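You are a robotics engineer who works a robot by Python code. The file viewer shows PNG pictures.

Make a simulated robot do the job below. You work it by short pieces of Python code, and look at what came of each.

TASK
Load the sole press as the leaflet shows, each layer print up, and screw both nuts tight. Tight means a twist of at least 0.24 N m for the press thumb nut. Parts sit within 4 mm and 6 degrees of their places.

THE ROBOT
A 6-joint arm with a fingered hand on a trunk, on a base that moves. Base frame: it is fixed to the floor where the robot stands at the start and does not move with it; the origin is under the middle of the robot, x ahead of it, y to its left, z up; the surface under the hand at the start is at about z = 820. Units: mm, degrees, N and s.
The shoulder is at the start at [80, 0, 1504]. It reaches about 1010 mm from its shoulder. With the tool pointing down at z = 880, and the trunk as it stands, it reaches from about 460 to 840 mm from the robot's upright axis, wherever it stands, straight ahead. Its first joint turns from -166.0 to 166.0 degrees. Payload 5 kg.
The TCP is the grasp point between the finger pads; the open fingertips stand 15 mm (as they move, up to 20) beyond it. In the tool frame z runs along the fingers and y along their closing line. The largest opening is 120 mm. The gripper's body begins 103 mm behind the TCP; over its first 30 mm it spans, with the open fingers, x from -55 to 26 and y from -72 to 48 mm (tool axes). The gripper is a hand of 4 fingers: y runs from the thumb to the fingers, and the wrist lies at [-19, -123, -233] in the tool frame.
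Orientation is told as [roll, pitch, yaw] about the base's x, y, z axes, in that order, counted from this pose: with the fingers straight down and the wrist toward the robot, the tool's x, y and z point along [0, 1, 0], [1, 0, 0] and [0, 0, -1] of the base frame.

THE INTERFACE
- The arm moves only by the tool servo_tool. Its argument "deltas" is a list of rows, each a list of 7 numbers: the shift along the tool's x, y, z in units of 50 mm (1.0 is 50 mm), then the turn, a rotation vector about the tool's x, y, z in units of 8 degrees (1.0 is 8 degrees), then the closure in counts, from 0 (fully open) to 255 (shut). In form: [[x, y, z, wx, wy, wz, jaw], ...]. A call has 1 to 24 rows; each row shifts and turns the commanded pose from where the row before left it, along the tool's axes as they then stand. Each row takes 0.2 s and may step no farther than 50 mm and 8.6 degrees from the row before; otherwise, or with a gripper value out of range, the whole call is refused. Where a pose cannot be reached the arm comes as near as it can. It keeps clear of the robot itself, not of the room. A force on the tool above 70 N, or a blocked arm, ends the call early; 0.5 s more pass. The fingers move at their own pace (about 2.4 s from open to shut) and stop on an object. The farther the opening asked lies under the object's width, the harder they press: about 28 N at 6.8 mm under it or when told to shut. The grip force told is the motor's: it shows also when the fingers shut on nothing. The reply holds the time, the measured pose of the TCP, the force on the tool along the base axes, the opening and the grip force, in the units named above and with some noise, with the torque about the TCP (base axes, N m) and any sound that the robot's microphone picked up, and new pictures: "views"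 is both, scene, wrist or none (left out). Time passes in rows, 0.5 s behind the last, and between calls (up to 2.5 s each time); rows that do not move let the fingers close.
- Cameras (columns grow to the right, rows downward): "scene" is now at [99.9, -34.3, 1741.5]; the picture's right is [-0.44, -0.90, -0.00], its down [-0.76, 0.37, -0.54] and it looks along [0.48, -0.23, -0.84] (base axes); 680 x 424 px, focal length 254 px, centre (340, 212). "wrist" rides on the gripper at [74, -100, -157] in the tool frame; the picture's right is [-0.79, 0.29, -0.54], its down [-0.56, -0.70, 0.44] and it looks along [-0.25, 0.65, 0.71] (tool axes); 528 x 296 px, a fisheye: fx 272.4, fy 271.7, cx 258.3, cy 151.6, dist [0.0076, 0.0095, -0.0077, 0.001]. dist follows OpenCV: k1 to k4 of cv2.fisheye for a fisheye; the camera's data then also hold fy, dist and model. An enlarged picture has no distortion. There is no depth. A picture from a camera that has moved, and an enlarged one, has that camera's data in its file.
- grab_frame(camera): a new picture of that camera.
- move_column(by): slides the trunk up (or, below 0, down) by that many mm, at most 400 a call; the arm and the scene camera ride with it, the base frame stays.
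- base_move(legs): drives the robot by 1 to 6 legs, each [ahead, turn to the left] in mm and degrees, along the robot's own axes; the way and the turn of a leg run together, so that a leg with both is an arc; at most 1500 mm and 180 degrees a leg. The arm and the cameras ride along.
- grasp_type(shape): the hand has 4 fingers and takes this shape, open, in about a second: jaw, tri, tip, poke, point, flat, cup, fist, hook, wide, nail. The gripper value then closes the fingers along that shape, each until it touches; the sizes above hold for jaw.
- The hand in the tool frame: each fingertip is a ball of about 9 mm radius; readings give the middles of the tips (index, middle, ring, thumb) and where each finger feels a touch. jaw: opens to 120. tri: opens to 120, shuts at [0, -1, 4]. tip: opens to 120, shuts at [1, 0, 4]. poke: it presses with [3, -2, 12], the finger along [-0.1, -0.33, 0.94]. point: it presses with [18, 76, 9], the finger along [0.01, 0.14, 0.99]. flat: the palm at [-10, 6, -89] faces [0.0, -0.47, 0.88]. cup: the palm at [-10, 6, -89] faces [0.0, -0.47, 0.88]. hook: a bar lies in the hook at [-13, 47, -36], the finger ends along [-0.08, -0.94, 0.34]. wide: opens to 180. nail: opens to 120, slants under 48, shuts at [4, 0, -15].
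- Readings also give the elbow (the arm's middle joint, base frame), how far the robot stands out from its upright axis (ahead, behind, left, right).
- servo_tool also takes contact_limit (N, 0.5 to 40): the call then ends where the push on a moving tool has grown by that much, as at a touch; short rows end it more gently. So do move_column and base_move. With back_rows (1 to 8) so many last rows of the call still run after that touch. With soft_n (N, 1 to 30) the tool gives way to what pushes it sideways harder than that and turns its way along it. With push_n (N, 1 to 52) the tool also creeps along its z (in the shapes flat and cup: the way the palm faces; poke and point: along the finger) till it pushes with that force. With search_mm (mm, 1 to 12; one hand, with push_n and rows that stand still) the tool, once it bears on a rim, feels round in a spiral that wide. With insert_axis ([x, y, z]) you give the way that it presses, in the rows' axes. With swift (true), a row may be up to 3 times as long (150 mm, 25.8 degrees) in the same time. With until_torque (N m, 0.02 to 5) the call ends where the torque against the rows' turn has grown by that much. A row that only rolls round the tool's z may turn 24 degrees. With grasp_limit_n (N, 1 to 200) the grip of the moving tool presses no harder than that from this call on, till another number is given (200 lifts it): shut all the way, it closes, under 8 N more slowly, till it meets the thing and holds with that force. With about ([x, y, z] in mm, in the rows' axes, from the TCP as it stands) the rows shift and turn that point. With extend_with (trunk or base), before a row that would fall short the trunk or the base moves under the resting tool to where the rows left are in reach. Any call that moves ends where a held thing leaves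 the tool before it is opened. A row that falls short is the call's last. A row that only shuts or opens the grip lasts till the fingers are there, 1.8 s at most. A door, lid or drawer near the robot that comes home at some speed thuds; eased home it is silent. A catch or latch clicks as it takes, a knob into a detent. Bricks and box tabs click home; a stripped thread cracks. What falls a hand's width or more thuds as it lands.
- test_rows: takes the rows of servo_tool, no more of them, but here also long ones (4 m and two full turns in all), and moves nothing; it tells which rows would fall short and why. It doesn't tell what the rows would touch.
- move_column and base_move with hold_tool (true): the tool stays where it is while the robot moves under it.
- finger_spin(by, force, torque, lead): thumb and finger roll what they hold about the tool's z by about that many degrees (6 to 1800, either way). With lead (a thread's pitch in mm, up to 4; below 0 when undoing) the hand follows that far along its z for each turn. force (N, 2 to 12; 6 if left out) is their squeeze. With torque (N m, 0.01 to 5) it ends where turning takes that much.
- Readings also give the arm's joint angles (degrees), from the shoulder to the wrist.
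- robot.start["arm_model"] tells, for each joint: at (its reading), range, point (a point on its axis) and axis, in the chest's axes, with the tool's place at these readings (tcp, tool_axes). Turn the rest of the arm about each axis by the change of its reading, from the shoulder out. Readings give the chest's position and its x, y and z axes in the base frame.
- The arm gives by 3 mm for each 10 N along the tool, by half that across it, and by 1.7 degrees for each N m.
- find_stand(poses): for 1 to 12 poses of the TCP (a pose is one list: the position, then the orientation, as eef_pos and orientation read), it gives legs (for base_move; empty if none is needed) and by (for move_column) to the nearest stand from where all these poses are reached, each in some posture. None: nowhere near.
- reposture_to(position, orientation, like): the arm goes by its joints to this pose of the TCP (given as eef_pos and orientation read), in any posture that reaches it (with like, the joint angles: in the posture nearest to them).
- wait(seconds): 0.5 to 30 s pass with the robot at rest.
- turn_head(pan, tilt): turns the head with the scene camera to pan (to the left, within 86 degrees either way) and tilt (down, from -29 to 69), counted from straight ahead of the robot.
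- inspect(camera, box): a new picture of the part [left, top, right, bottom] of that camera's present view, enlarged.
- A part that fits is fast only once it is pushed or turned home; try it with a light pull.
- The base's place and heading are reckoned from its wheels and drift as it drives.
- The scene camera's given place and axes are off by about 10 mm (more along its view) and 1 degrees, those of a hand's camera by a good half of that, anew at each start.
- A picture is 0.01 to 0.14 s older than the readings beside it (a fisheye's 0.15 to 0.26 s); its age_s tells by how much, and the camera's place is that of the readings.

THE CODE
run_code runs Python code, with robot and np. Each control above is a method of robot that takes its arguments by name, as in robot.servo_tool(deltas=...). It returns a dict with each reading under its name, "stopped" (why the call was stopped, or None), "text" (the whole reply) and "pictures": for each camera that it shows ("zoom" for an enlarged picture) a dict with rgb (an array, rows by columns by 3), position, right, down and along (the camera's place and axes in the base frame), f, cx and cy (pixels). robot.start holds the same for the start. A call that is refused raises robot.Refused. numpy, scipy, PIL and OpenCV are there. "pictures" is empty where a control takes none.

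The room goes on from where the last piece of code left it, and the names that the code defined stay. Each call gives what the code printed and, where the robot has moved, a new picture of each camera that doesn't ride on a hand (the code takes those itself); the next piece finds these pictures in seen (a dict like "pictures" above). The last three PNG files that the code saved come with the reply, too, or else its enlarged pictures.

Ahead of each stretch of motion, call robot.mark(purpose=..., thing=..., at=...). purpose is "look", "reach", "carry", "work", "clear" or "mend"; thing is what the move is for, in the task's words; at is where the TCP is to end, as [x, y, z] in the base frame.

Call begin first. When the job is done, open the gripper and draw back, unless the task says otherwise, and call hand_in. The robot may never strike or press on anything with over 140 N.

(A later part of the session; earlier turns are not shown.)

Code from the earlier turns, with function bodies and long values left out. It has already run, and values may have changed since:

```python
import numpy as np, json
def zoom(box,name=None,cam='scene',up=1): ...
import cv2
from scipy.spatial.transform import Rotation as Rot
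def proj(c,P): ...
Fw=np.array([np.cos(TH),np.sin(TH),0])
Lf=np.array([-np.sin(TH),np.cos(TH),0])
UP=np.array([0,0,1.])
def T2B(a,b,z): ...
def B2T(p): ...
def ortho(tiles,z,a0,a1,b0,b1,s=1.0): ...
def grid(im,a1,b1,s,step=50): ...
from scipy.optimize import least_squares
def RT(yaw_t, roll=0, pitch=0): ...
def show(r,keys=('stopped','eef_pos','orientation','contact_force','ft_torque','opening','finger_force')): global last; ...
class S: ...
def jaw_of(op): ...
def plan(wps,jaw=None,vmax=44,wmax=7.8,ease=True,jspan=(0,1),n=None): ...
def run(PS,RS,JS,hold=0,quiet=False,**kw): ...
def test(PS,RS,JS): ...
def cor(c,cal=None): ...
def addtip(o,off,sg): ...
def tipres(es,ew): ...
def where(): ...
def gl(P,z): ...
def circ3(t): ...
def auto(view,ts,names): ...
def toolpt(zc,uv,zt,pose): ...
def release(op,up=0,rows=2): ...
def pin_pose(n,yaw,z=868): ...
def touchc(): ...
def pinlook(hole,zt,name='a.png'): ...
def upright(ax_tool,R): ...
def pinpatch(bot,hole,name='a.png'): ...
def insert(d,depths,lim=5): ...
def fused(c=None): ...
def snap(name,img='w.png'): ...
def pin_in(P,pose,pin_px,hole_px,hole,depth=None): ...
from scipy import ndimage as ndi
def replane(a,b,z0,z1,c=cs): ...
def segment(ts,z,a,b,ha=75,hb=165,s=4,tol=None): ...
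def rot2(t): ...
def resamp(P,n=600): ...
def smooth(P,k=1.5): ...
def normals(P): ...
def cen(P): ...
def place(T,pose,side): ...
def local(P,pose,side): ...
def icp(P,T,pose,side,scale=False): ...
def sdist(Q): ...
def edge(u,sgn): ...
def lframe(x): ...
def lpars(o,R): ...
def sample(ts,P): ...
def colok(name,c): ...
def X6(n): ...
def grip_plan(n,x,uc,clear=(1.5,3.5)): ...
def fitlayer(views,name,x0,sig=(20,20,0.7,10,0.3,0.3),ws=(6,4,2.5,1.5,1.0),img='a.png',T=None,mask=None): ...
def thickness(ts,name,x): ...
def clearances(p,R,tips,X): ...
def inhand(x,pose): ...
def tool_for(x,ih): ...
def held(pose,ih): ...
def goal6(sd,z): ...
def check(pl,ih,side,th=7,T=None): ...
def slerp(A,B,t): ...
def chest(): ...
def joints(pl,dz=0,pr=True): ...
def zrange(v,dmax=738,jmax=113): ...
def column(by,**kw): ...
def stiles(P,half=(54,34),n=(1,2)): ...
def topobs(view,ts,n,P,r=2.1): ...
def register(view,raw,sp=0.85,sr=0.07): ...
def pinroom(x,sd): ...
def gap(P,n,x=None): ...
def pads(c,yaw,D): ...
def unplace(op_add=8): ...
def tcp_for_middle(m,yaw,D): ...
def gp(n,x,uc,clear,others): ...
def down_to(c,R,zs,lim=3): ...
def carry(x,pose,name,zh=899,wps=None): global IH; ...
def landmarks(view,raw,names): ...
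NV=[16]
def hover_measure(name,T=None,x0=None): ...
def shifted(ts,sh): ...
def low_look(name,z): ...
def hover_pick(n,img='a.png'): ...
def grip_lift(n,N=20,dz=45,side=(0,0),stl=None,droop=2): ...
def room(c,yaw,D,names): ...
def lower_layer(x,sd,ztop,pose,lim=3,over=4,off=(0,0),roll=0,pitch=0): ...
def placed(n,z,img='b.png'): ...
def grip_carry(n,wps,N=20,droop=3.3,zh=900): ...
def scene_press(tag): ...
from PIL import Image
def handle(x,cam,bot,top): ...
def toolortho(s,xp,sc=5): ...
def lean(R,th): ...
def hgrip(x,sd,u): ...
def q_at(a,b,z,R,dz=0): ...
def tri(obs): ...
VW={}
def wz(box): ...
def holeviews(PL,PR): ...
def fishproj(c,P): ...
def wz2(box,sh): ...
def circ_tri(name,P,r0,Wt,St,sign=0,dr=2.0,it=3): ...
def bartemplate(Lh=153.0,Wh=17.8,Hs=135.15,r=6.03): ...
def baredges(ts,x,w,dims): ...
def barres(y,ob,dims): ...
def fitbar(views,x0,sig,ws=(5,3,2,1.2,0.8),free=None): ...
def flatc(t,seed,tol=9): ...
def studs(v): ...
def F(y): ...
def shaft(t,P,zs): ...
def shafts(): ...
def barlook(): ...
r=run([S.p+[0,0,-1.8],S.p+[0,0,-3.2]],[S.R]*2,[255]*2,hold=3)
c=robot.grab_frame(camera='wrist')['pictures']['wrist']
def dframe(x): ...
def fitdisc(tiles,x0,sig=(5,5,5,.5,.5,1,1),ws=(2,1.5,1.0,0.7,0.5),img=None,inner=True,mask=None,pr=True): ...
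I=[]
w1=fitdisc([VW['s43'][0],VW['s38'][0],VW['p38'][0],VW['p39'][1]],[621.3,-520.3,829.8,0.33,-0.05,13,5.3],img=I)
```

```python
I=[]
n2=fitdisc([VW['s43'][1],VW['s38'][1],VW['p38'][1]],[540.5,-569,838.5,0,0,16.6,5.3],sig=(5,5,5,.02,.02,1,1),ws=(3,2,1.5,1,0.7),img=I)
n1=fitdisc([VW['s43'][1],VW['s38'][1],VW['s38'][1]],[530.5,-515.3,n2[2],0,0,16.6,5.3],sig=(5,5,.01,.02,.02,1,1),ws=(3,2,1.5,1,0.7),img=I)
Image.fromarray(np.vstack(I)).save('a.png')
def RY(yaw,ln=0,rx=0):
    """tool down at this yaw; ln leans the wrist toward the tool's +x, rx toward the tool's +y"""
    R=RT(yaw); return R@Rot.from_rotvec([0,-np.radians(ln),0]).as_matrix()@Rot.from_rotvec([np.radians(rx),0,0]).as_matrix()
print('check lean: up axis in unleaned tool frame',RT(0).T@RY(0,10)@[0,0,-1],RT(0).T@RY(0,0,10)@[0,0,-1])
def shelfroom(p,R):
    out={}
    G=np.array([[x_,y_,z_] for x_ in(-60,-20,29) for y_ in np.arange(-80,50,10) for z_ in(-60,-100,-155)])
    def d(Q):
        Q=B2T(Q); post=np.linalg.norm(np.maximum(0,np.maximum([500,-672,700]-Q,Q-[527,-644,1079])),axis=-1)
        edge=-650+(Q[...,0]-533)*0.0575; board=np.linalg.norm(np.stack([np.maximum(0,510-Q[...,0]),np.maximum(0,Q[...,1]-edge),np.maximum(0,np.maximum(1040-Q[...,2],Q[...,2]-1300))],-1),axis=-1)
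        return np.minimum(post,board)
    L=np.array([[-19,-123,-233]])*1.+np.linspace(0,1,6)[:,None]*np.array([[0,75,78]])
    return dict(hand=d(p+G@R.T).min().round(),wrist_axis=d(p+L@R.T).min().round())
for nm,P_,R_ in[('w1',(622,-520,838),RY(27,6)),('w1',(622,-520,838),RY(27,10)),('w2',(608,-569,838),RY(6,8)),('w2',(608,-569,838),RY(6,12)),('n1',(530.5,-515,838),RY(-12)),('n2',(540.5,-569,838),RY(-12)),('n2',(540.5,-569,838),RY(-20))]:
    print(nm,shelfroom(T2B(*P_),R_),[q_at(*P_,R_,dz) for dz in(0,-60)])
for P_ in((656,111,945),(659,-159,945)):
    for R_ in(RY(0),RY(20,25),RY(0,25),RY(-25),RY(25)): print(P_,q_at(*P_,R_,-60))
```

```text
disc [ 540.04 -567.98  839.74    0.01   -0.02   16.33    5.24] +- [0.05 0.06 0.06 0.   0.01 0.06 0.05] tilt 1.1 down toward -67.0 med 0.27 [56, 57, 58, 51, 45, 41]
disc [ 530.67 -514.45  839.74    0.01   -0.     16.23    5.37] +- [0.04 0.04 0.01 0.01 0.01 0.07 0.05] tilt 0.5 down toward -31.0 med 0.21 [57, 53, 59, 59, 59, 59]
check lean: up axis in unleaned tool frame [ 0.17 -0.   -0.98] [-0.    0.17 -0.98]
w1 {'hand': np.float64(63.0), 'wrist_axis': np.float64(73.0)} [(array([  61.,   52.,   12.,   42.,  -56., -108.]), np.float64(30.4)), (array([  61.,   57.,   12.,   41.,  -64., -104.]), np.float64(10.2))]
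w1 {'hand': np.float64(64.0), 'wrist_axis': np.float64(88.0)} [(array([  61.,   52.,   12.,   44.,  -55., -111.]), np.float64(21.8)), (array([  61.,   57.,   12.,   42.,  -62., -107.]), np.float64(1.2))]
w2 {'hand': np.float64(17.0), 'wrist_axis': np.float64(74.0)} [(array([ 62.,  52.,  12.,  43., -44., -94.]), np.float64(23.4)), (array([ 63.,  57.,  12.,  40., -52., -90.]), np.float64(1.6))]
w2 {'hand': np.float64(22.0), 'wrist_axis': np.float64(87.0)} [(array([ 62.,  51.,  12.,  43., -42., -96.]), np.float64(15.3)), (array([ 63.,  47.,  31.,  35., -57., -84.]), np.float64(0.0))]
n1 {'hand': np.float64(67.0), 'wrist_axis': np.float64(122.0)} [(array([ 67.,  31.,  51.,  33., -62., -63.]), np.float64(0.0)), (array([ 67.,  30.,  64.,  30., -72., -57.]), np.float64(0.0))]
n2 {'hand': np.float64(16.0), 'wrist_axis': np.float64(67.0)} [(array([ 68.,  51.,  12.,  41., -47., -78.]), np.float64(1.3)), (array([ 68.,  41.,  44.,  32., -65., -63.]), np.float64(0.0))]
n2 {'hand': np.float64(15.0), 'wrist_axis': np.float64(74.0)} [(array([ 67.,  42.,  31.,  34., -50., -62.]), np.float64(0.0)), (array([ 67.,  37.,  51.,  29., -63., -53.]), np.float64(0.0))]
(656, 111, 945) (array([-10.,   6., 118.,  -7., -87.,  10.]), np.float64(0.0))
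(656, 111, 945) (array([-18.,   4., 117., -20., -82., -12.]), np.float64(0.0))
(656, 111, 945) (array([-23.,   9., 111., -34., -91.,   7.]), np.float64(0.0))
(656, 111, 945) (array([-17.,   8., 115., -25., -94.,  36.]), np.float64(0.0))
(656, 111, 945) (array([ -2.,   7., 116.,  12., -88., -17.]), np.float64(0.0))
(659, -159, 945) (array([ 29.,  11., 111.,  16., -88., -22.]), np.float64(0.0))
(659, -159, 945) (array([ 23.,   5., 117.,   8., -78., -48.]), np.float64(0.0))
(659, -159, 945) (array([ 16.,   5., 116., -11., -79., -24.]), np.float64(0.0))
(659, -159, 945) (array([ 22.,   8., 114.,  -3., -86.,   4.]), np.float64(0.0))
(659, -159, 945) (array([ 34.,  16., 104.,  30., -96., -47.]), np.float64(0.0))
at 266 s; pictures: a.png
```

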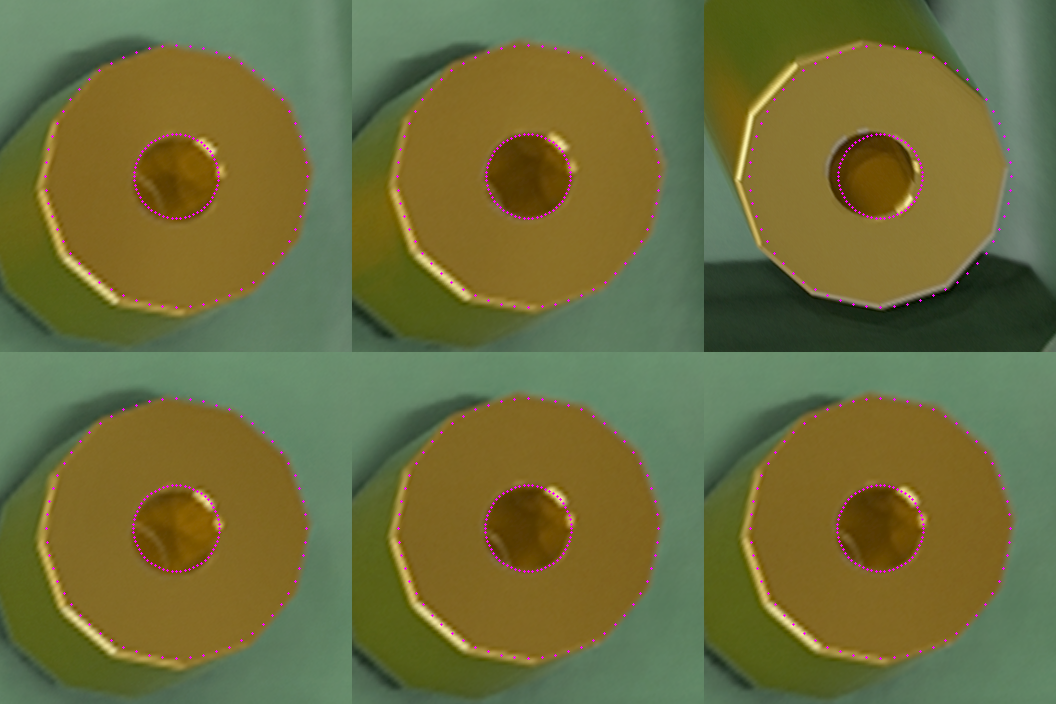

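```python
P=B2T(S.p); R0_=S.R.copy()
robot.mark(purpose='clear',thing='bar',at=list(T2B(P[0],P[1],958)))
r=run([S.p+[0,0,-1.8],S.p+[0,0,-1.8]],[R0_]*2,[255,jaw_of(42)])
r=run(*plan([(T2B(P[0],P[1],935),R0_),(T2B(P[0]-3,P[1]-12,964),R0_)],n=3))
R1=RY(25,5,3)
robot.mark(purpose='reach',thing='washer',at=list(T2B(w1[0],w1[1],864)))
r=robot.grasp_type(shape='tip'); show(r); S.jaw=0.; print(r['fingertips'])
pl=plan([(T2B(645,-200,980),slerp(R0_,R1,0.35)),(T2B(w1[0],w1[1],985),R1)],jaw=jaw_of(36),jspan=(0,0.6))
t=test(*pl); print(len(pl[0]),t); _=joints(pl); print(shelfroom(pl[0][-1],R1),q_at(w1[0],w1[1],838,R1,-120))
```

```text
{'stopped': None, 'eef_pos': [574.8, -317.6, 918.3], 'orientation': [-0.4, -0.1, -26.6], 'contact_force': [-0.1, 1.4, -0.1], 'ft_torque': [0.04, 0.01, -0.02], 'opening': 39.5, 'finger_force': 0.2} T [656.3 -22.  918.3]
  off command by [-0.1  1.3  1.6]
{'stopped': None, 'eef_pos': [567.7, -326.6, 966.9], 'orientation': [-0.4, -0.2, -26.5], 'contact_force': [-0.7, 0.2, -0.2], 'ft_torque': [0.05, 0.01, 0.02], 'opening': 39.3, 'finger_force': 0.1} T [654.1 -33.3 966.9]
  off command by [0.92 1.63 2.9 ]
{'stopped': None, 'eef_pos': [567.4, -326.5, 966.5], 'orientation': [-0.4, -0.2, -26.6], 'contact_force': [0.0, -0.3, -0.1], 'ft_torque': [0.0, 0.03, 0.02], 'opening': 108.7, 'finger_force': 0.0} T [653.8 -33.3 966.5]
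[[2.7, 66.7, 4.1], [-11.8, -5.2, -50.0], [-32.6, -7.8, -64.1], [0.0, -69.3, 1.9]]
13 every row is in reach
fingertips at the last pose, as now bent (base frame): [[387.0, -747.0, 979.0], [316.0, -753.0, 1040.0], [313.0, -773.0, 1053.0], [249.0, -743.0, 987.0]]
j6 [-81 -83 -85 -87 -89 -90 -91 -91 -91 -90 -88 -85 -82] elbow min 39.0 err 0.0
{'hand': np.float64(46.0), 'wrist_axis': np.float64(86.0)} (array([ 60.,  53.,  32.,  34., -77., -90.]), np.float64(0.0))
at 270 s; pictures: scene
```

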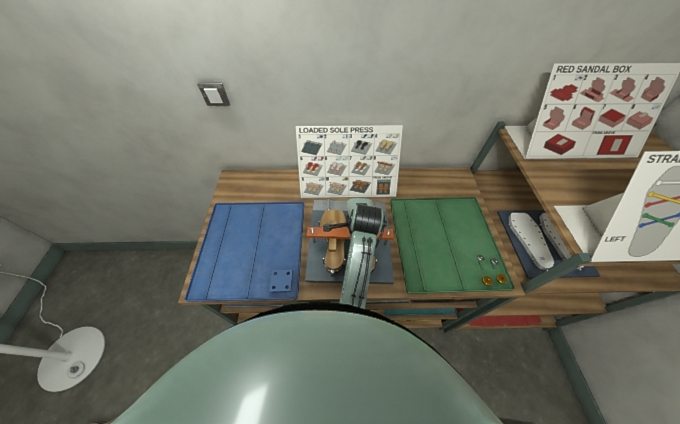

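```python
r=run(*pl)
if not r['stopped']:
    print(B2T(fused()[0]))
    r=column(-120)
    NV[0]+=1; s=snap('p%d'%NV[0]); print(r['fingertips'])
    c=s['full']; sh=s['sh']
    def wlook(P,h=22):
        c=robot.grab_frame(camera='wrist')['pictures']['wrist']; p,R,sh=fused(c); u,v=fishproj(c,T2B(*P)-sh)
        return cor(wz2(np.clip([u-h,v-h,u+h,v+h],0,[528,296,528,296]).astype(int).tolist(),sh)),(p,R)
    t,pose=wlook(w1[:3],35); Image.fromarray(t['rgb']).resize((1056,1056),Image.LANCZOS).save('a.png')
    I=[]; xw_=fitdisc([t],np.r_[w1[:5],13.9,5.55],sig=(3,3,1,.02,.02,.1,.1),ws=(3,2,1.5,1,.6),img=I); Image.fromarray(I[0]).save('b.png')
```

```text
{'stopped': None, 'eef_pos': [319.3, -744.8, 987.2], 'orientation': [-4.8, 2.5, -2.1], 'contact_force': [-0.2, 0.3, 0.6], 'ft_torque': [-0.03, 0.02, 0.01], 'opening': 34.8, 'finger_force': 0.0} T [ 622.6 -518.7  987.2]
  off command by [1.13 1.03 2.2 ]
[ 622.89 -519.44  987.03]
{'stopped': None, 'eef_pos': [317.9, -746.7, 867.1], 'orientation': [-4.9, 2.7, -2.3], 'contact_force': [0.2, 0.1, -0.3], 'ft_torque': [-0.02, -0.01, 0.04], 'opening': 34.8, 'finger_force': 0.1} T [ 622.2 -521.   867.1]
[74.5, -29.3, 1364.5]
p43 pose T [ 622.19 -520.62  866.66] ori [-4.92  2.78 24.7 ] minus command [ 0.1  -0.53  1.16] eef-cam [ 0.12 -0.73  0.89]
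[[0.1, 26.7, 4.3], [-10.9, -4.8, -55.0], [-33.1, -7.5, -66.2], [0.6, -27.0, 3.0]]
disc [ 621.   -521.28  830.57    0.25   -0.23   13.86    5.6 ] +- [0.55 0.21 0.86 0.01 0.01 0.08 0.05] tilt 18.8 down toward -42.0 med 0.09 [54, 59]
at 277 s; pictures: scene, w.png, a.png, b.png
```

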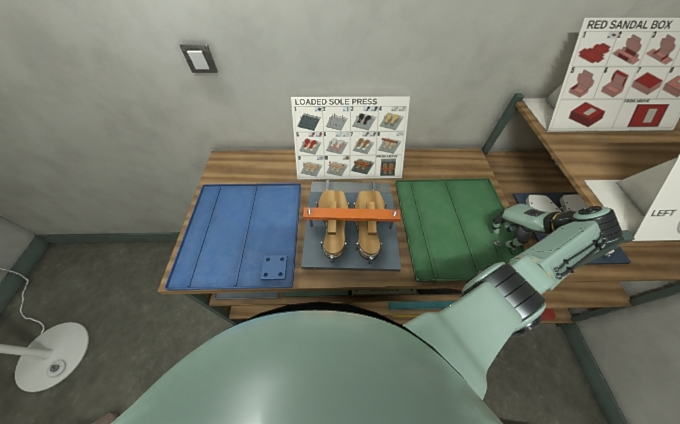

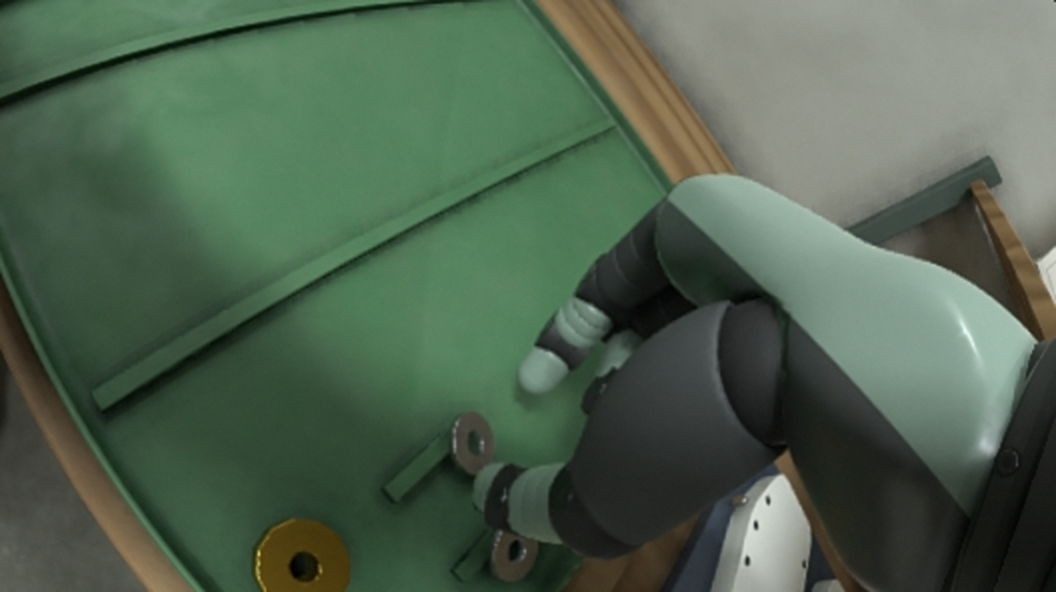

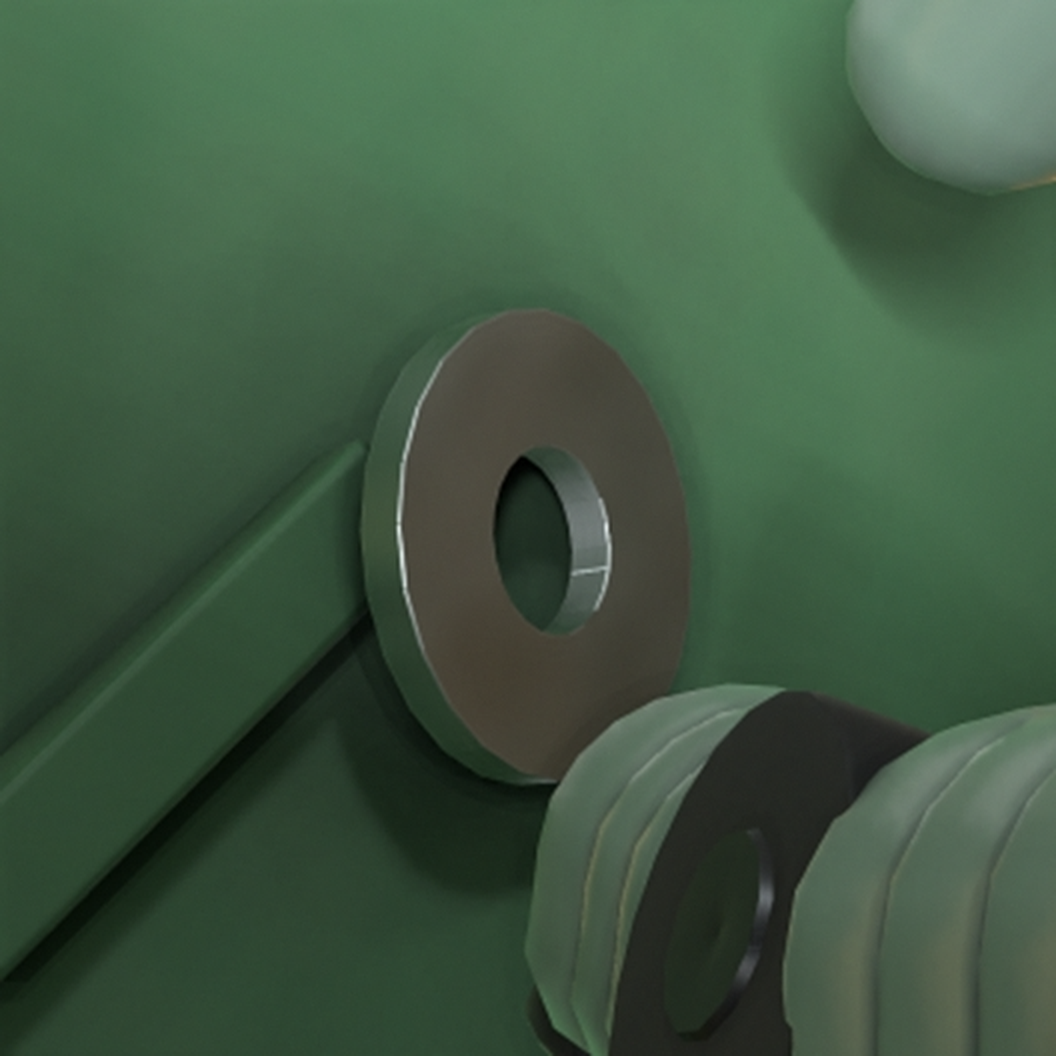

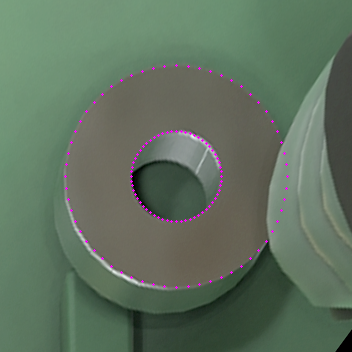

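```python
S.p=s['pose'][0].copy(); R1=RY(27,5,0)
o,Rw=dframe(xw_); mid=o-Rw[:,2]*1.5
tcp=B2T(mid-R1@[0.3,0.4,8.7]); print(tcp)
robot.mark(purpose='reach',thing='washer',at=list(T2B(*tcp)))
r=down_to(tcp[:2],R1,(861,853,847,843,840.5,839,837.8),lim=2)
t,pose=wlook(mid@np.array([Fw,Lf,UP]).T,35); Image.fromarray(t['rgb']).resize((1056,1056),Image.LANCZOS).save('a.png')
I=[]; xw2=fitdisc([t],xw_,sig=(3,3,1,.02,.02,.05,.05),ws=(3,2,1.5,1,.6),img=I); Image.fromarray(I[0]).save('b.png')
o,Rw=dframe(xw2); print('in tool',pose[1].T@(o-Rw[:,2]*1.5-pose[0]),pose[1].T@Rw[:,2],last['fingertips'])
```

```text
[ 620.07 -520.73  837.84]
{'stopped': "stopped in row 7: the force on the tool changed by as much as was asked; the commanded pose now lies on the row's line, as far along as the tool got", 'eef_pos': [317.2, -744.6, 840.1], 'orientation': [-4.8, -0.1, -0.1], 'contact_force': [-0.3, -0.6, -0.3], 'ft_torque': [0.0, -0.04, -0.05], 'opening': 34.6, 'finger_force': 0.1} T [ 620.7 -519.4  840.1]
  > touch: [[3.3, 29.4, 16.0], -, -, -]
z 839.8205978407907
disc [ 621.62 -520.34  829.99    0.25   -0.22   13.84    5.62] +- [0.57 0.17 0.7  0.01 0.01 0.04 0.04] tilt 18.6 down toward -41.0 med 0.08 [60, 59]
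in tool [ 0.33  0.71 11.27] [-0.37  0.12 -0.92] [[0.1, 26.7, 4.3], [-10.9, -4.8, -55.0], [-33.1, -7.5, -66.2], [0.6, -27.0, 3.0]]
at 279 s; pictures: scene, a.png, b.png
```

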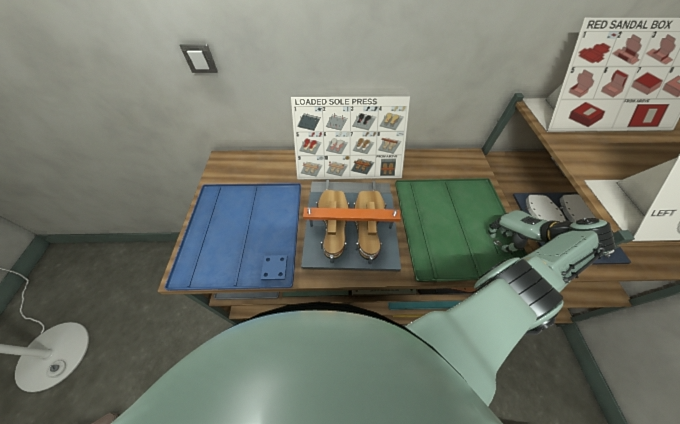

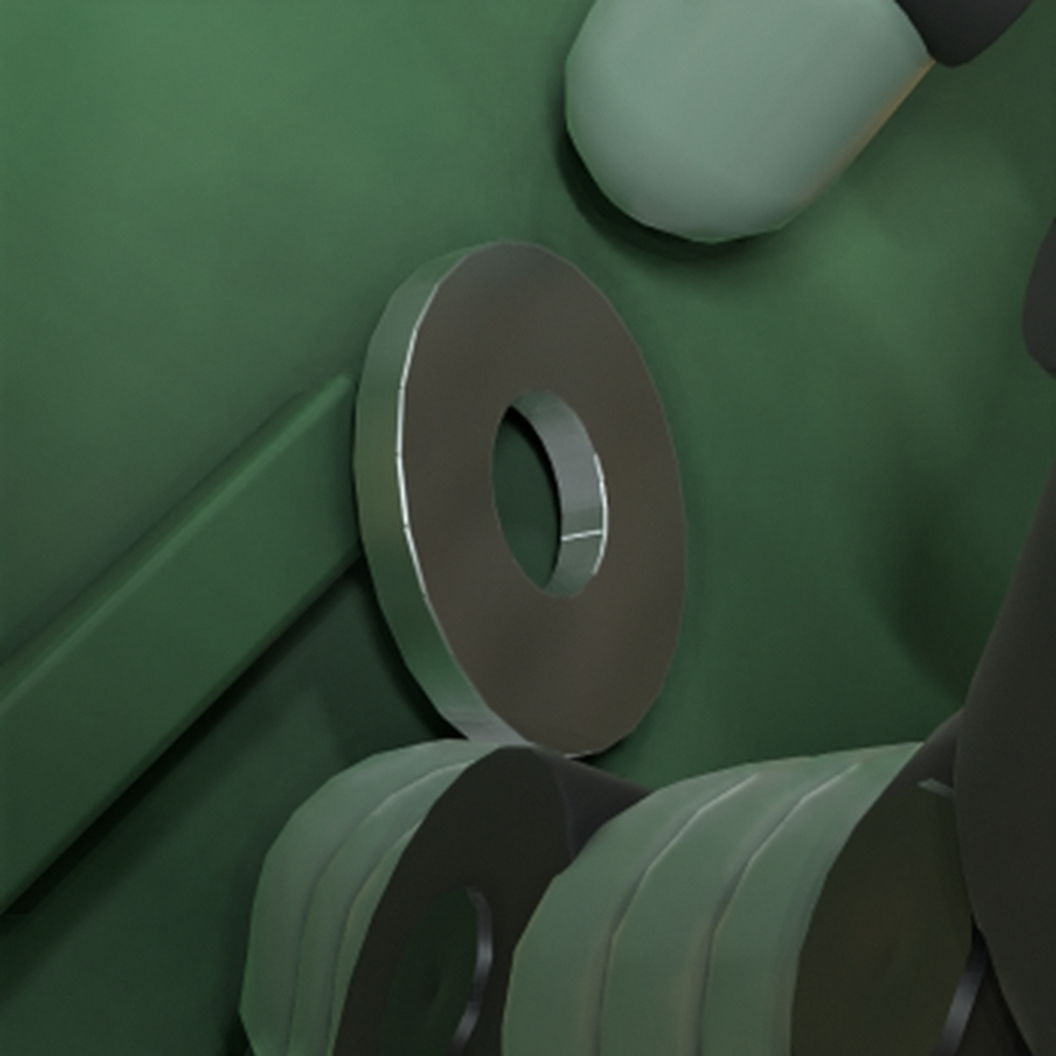

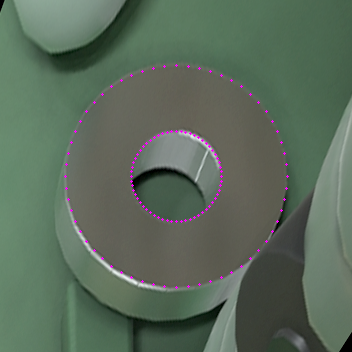

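```python
P=B2T(S.p)
robot.mark(purpose='mend',thing='washer',at=list(T2B(P[0],P[1],860)))
r=run([S.p+[0,0,8],S.p+[0,0,20]],[S.R]*2,[S.jaw]*2)
r=robot.grasp_type(shape='nail'); show(r); S.jaw=0.; print(r['fingertips'])
robot.mark(purpose='reach',thing='washer',at=list(T2B(P[0],P[1],840)))
r=run([S.p],[S.R],[jaw_of(38)]); print(r['fingertips'])
NV[0]+=1; s=snap('p%d'%NV[0])
Image.fromarray(toolortho(s,9)).save('b.png')
z=zoom([215,150,325,280],'a.png',cam='wrist',up=2)
```

```text
{'stopped': None, 'eef_pos': [317.5, -745.6, 858.7], 'orientation': [-4.8, -0.1, -0.1], 'contact_force': [-0.1, 0.3, -1.1], 'ft_torque': [-0.01, 0.03, 0.0], 'opening': 36.1, 'finger_force': 0.0} T [ 621.4 -520.2  858.7]
  off command by [ 0.3 -1.  -1.4]
{'stopped': None, 'eef_pos': [317.4, -745.5, 858.8], 'orientation': [-4.8, -0.1, -0.1], 'contact_force': [0.1, -0.6, -0.1], 'ft_torque': [-0.03, 0.02, 0.01], 'opening': 114.3, 'finger_force': 0.1} T [ 621.3 -520.1  858.8]
[[0.2, 68.1, 4.3], [-10.9, -4.8, -55.0], [-33.1, -7.5, -66.2], [0.3, -69.1, 2.1]]
{'stopped': None, 'eef_pos': [317.5, -745.6, 858.7], 'orientation': [-4.8, -0.1, -0.1], 'contact_force': [-0.6, -0.5, -0.7], 'ft_torque': [0.02, 0.0, 0.0], 'opening': 38.1, 'finger_force': 0.1} T [ 621.4 -520.2  858.7]
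  off command by [ 0.3 -1.  -1.4]
[[2.8, 28.3, -15.2], [-10.8, -3.7, -56.1], [-33.1, -7.5, -66.2], [3.2, -28.5, -17.3]]
p44 pose T [ 620.91 -519.5   859.2 ] ori [-4.8  -0.04 26.89] minus command [ 0.24 -0.06 -0.9 ] eef-cam [ 0.95 -1.39 -1.01]
at 283 s; pictures: scene, w.png, b.png, a.png
```

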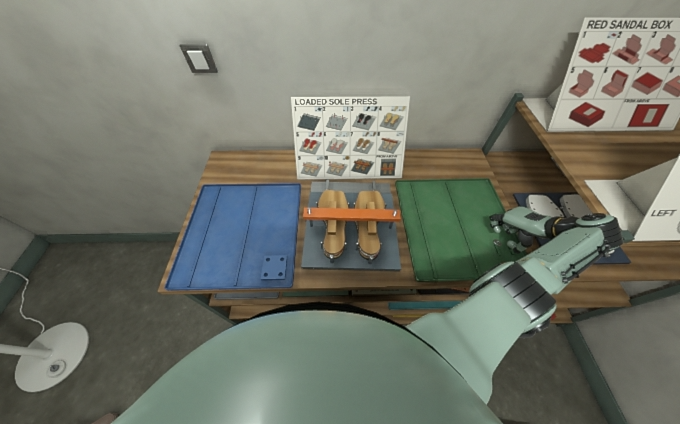

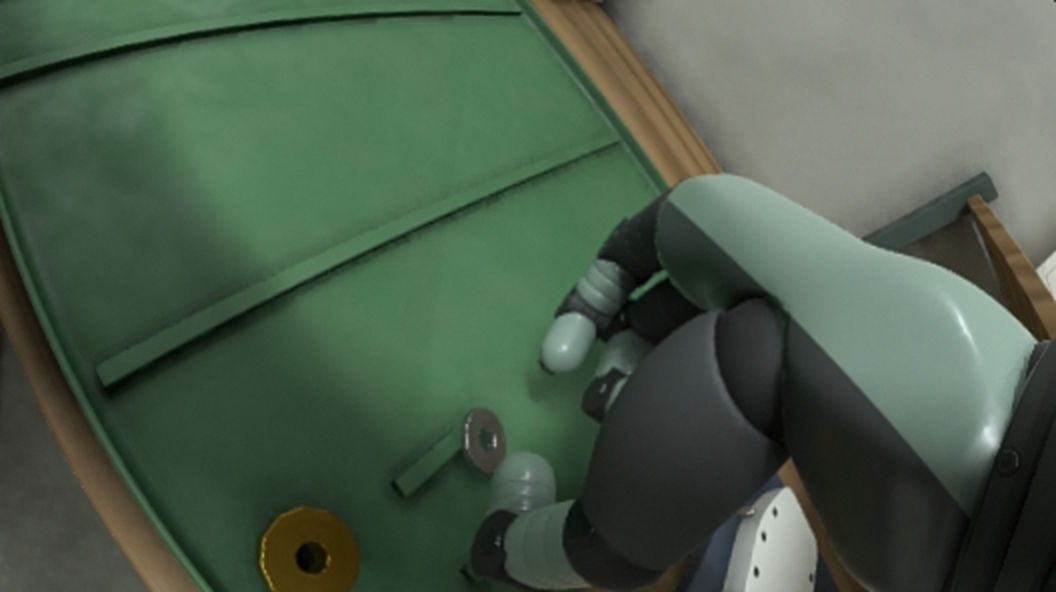

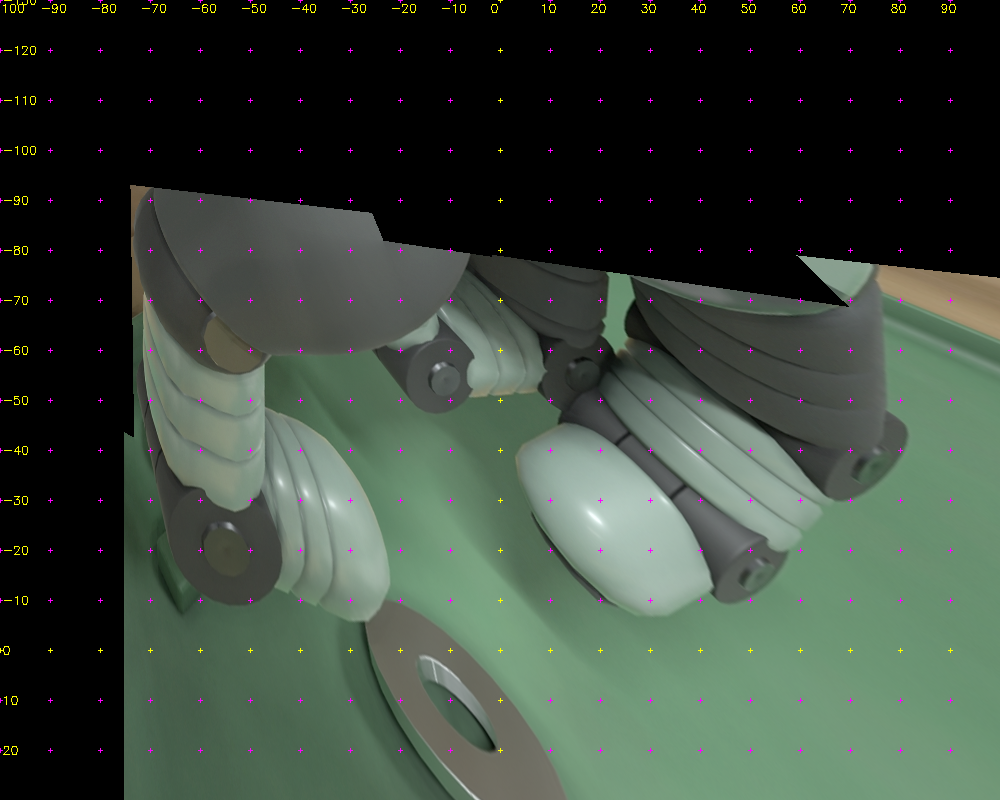

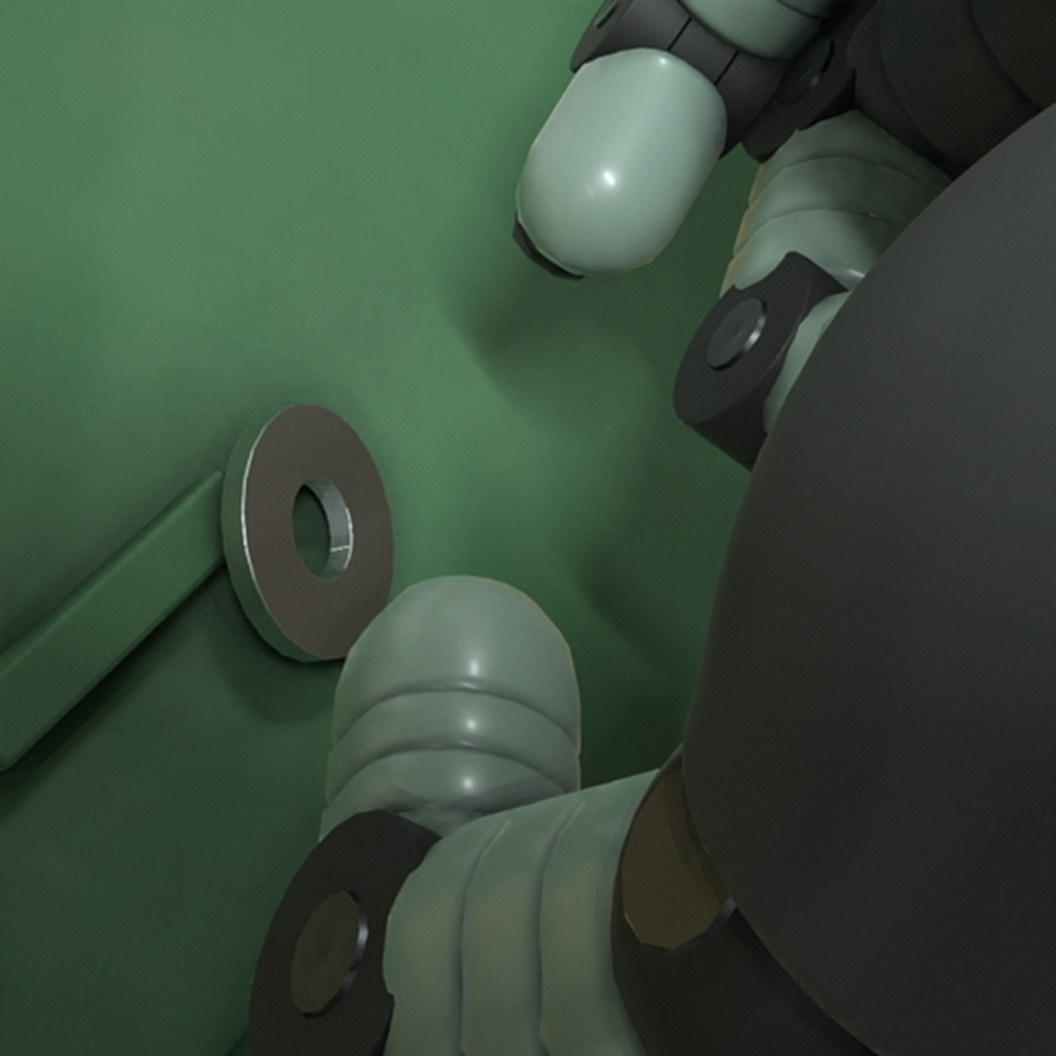

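```python
t,pose=wlook(w1[:3],30); xw_=fitdisc([t],np.r_[xw2[:2],830.4,xw2[3:]],sig=(3,3,.5,.02,.02,.05,.05),ws=(3,2,1.5,1,.6))
S.p=pose[0].copy(); R1=RY(24.5,5,0)
o,Rw=dframe(xw_); mid=o-Rw[:,2]*1.5
tcp=B2T(mid-R1@[3.0,0,-12]); print(tcp)
robot.mark(purpose='reach',thing='washer',at=list(T2B(*tcp)))
r=down_to(tcp[:2],R1,(852,843,835,829,825,822,819.5,817.5,815.5),lim=2)
t,pose=wlook(B2T(mid),35); Image.fromarray(t['rgb']).resize((1056,1056),Image.LANCZOS).save('a.png')
I=[]; xw2=fitdisc([t],xw_,sig=(3,3,1,.02,.02,.05,.05),ws=(3,2,1.5,1,.6),img=I); Image.fromarray(I[0]).save('b.png')
o,Rw=dframe(xw2); print('in tool',pose[1].T@(o-Rw[:,2]*1.5-pose[0]),pose[1].T@Rw[:,2],last['fingertips'])
```

```text
disc [ 622.22 -520.11  830.43    0.25   -0.23   13.84    5.62] +- [0.34 0.1  0.46 0.01 0.01 0.04 0.04] tilt 18.6 down toward -42.0 med 0.05 [57, 59]
[ 623.54 -523.46  817.31]
{'stopped': "stopped in row 9: the force on the tool changed by as much as was asked; the commanded pose now lies on the row's line, as far along as the tool got", 'eef_pos': [317.9, -749.5, 820.3], 'orientation': [-5.3, 0.0, -2.2], 'contact_force': [0.2, 0.3, 1.0], 'ft_torque': [-0.01, -0.07, -0.05], 'opening': 37.4, 'finger_force': 0.2} T [ 623.5 -523.5  820.3]
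  > touch: [[8.4, 23.3, -5.1], -, -, -]
z 819.9647738451226
disc [ 622.47 -521.04  830.76    0.25   -0.22   13.84    5.63] +- [0.58 0.18 0.63 0.   0.01 0.04 0.04] tilt 18.3 down toward -42.0 med 0.06 [60, 60]
in tool [ 2.38  0.14 -9.63] [-0.38  0.12 -0.92] [[2.8, 28.3, -15.2], [-11.4, -4.6, -54.7], [-33.1, -8.2, -65.3], [2.4, -29.0, -17.4]]
at 286 s; pictures: scene, a.png, b.png
```

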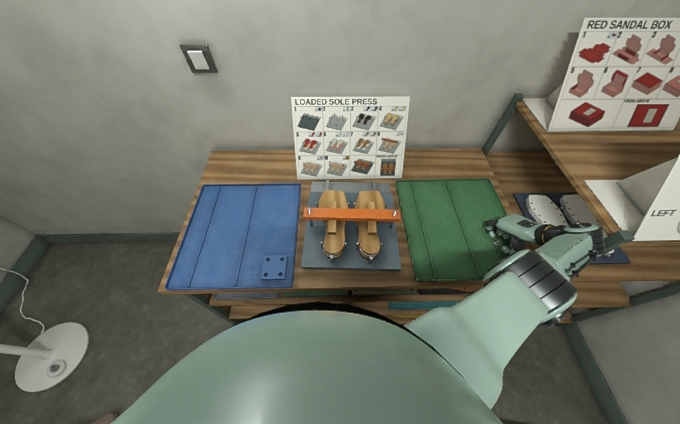

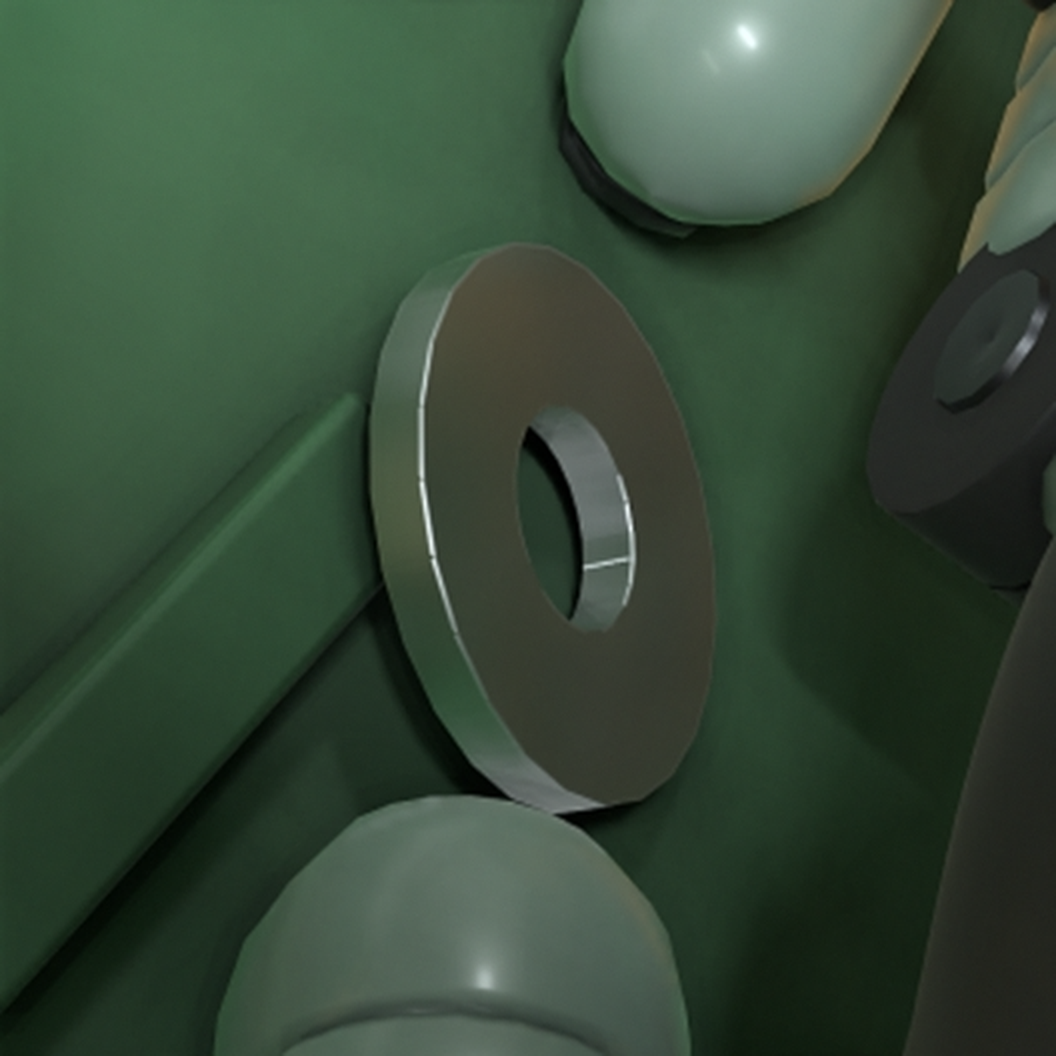

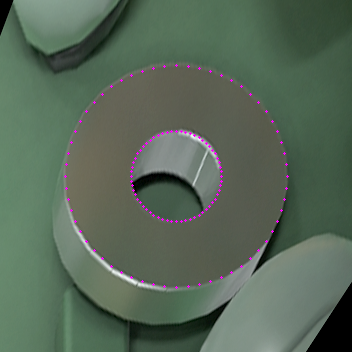

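```python
r=run([S.p],[S.R],[255],grasp_limit_n=5,push_n=3,hold=3); print(r['fingertips'])
t,pose=wlook(B2T(mid),35); Image.fromarray(t['rgb']).resize((1056,1056),Image.LANCZOS).save('a.png')
I=[]; xw2=fitdisc([t],xw2,sig=(3,3,2,.2,.2,.05,.05),ws=(3,2,1.5,1,.6),img=I); Image.fromarray(I[0]).save('b.png')
o,Rw=dframe(xw2); print('in tool',pose[1].T@(o-Rw[:,2]*1.5-pose[0]),pose[1].T@Rw[:,2],last['fingertips'])
```

```text
{'stopped': None, 'eef_pos': [317.9, -749.8, 820.3], 'orientation': [-5.3, 0.0, -2.2], 'contact_force': [0.2, 1.1, 3.4], 'ft_torque': [0.04, -0.02, -0.04], 'opening': 20.2, 'finger_force': 5.3} T [ 623.7 -523.8  820.3]
  > touch: [[4.2, 12.9, -7.3], -, -, [1.1, -14.1, -14.5]]
[[4.4, 19.2, -13.9], [-11.4, -2.8, -66.4], [-33.0, -7.2, -74.8], [3.3, -21.4, -16.9]]
disc [ 622.19 -522.31  830.88    0.32   -0.05   13.84    5.62] +- [0.85 0.27 0.93 0.01 0.01 0.05 0.04] tilt 17.9 down toward -10.0 med 0.05 [52, 58]
in tool [ 1.49 -0.8  -9.65] [-0.26  0.25 -0.93] [[4.4, 19.2, -13.9], [-11.4, -2.8, -66.4], [-33.0, -7.2, -74.8], [3.3, -21.4, -16.9]]
at 288 s; pictures: scene, a.png, b.png
```

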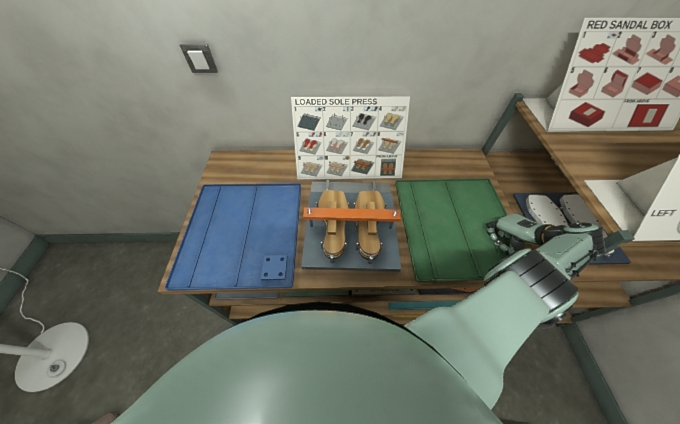

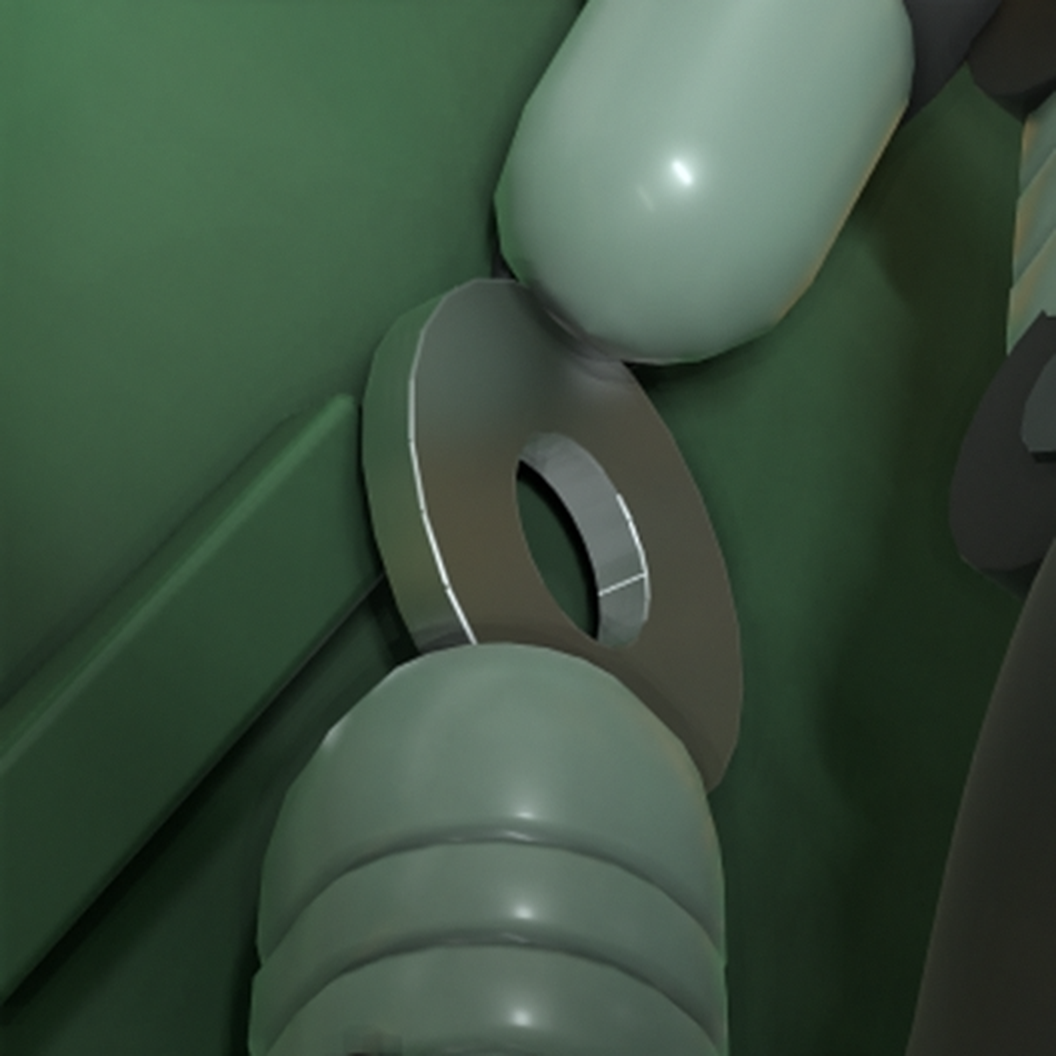

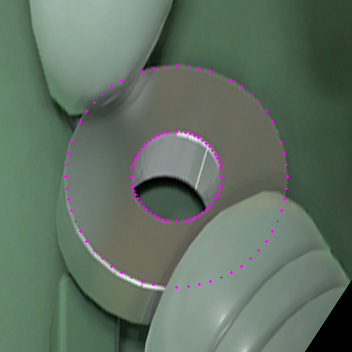

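```python
robot.mark(purpose='carry',thing='washer',at=list(T2B(656,111,925)))
r=run([S.p+[0,0,d] for d in(4,12,20,28,36)],[S.R]*5,[255]*5,hold=1); print(r['fingertips'])
def discpars(o,n_,rad):
    nT=np.array([n_@Fw,n_@Lf,n_[2]]); return np.r_[B2T(o),nT[0]/nT[2],nT[1]/nT[2],rad]
def washer_in_hand(oh,nh,rad=(13.84,5.62),th=3,sig=(3,3,2,.2,.2,.03,.03),img='a.png',ws=(3,2,1.5,1,.6)):
    p,R,_=fused(); x0=discpars(p+R@oh,R@nh,rad); t,pose=wlook(x0[:3],35); p,R=pose; x0=discpars(p+R@oh,R@nh,rad)
    Image.fromarray(t['rgb']).resize((1056,1056),Image.LANCZOS).save(img)
    I=[]; x=fitdisc([t],x0,sig=sig,ws=ws,img=I); Image.fromarray(I[0]).save('b.png')
    o,Rw=dframe(x); oh,nh=R.T@(o-p),R.T@Rw[:,2]; print('top centre in tool',oh,'normal',nh); return oh,nh,pose
oh,nh,pose=washer_in_hand(pose[1].T@(o-pose[0]),pose[1].T@Rw[:,2])
```

```text
{'stopped': None, 'eef_pos': [319.1, -748.7, 852.7], 'orientation': [-5.3, 0.1, -2.2], 'contact_force': [0.4, -0.5, 0.9], 'ft_torque': [0.01, -0.02, -0.01], 'opening': 19.2, 'finger_force': 5.0} T [ 624.2 -522.2  852.7]
  > touch: [[1.9, 11.5, -6.9], -, -, [2.0, -13.8, -13.2]]
  off command by [ 1.2  1.1 -3.6]
[[4.0, 17.8, -14.7], [-11.4, -2.8, -66.4], [-32.6, -6.0, -76.8], [3.3, -21.4, -16.9]]
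disc [ 622.39 -520.38  863.2     0.36   -0.03   13.83    5.63] +- [0.85 0.24 0.93 0.01 0.01 0.03 0.03] tilt 19.7 down toward -5.0 med 0.09 [49, 54]
top centre in tool [ 2.17 -0.32 -9.94] normal [-0.25  0.29 -0.92]
at 290 s; pictures: scene, a.png, b.png
```

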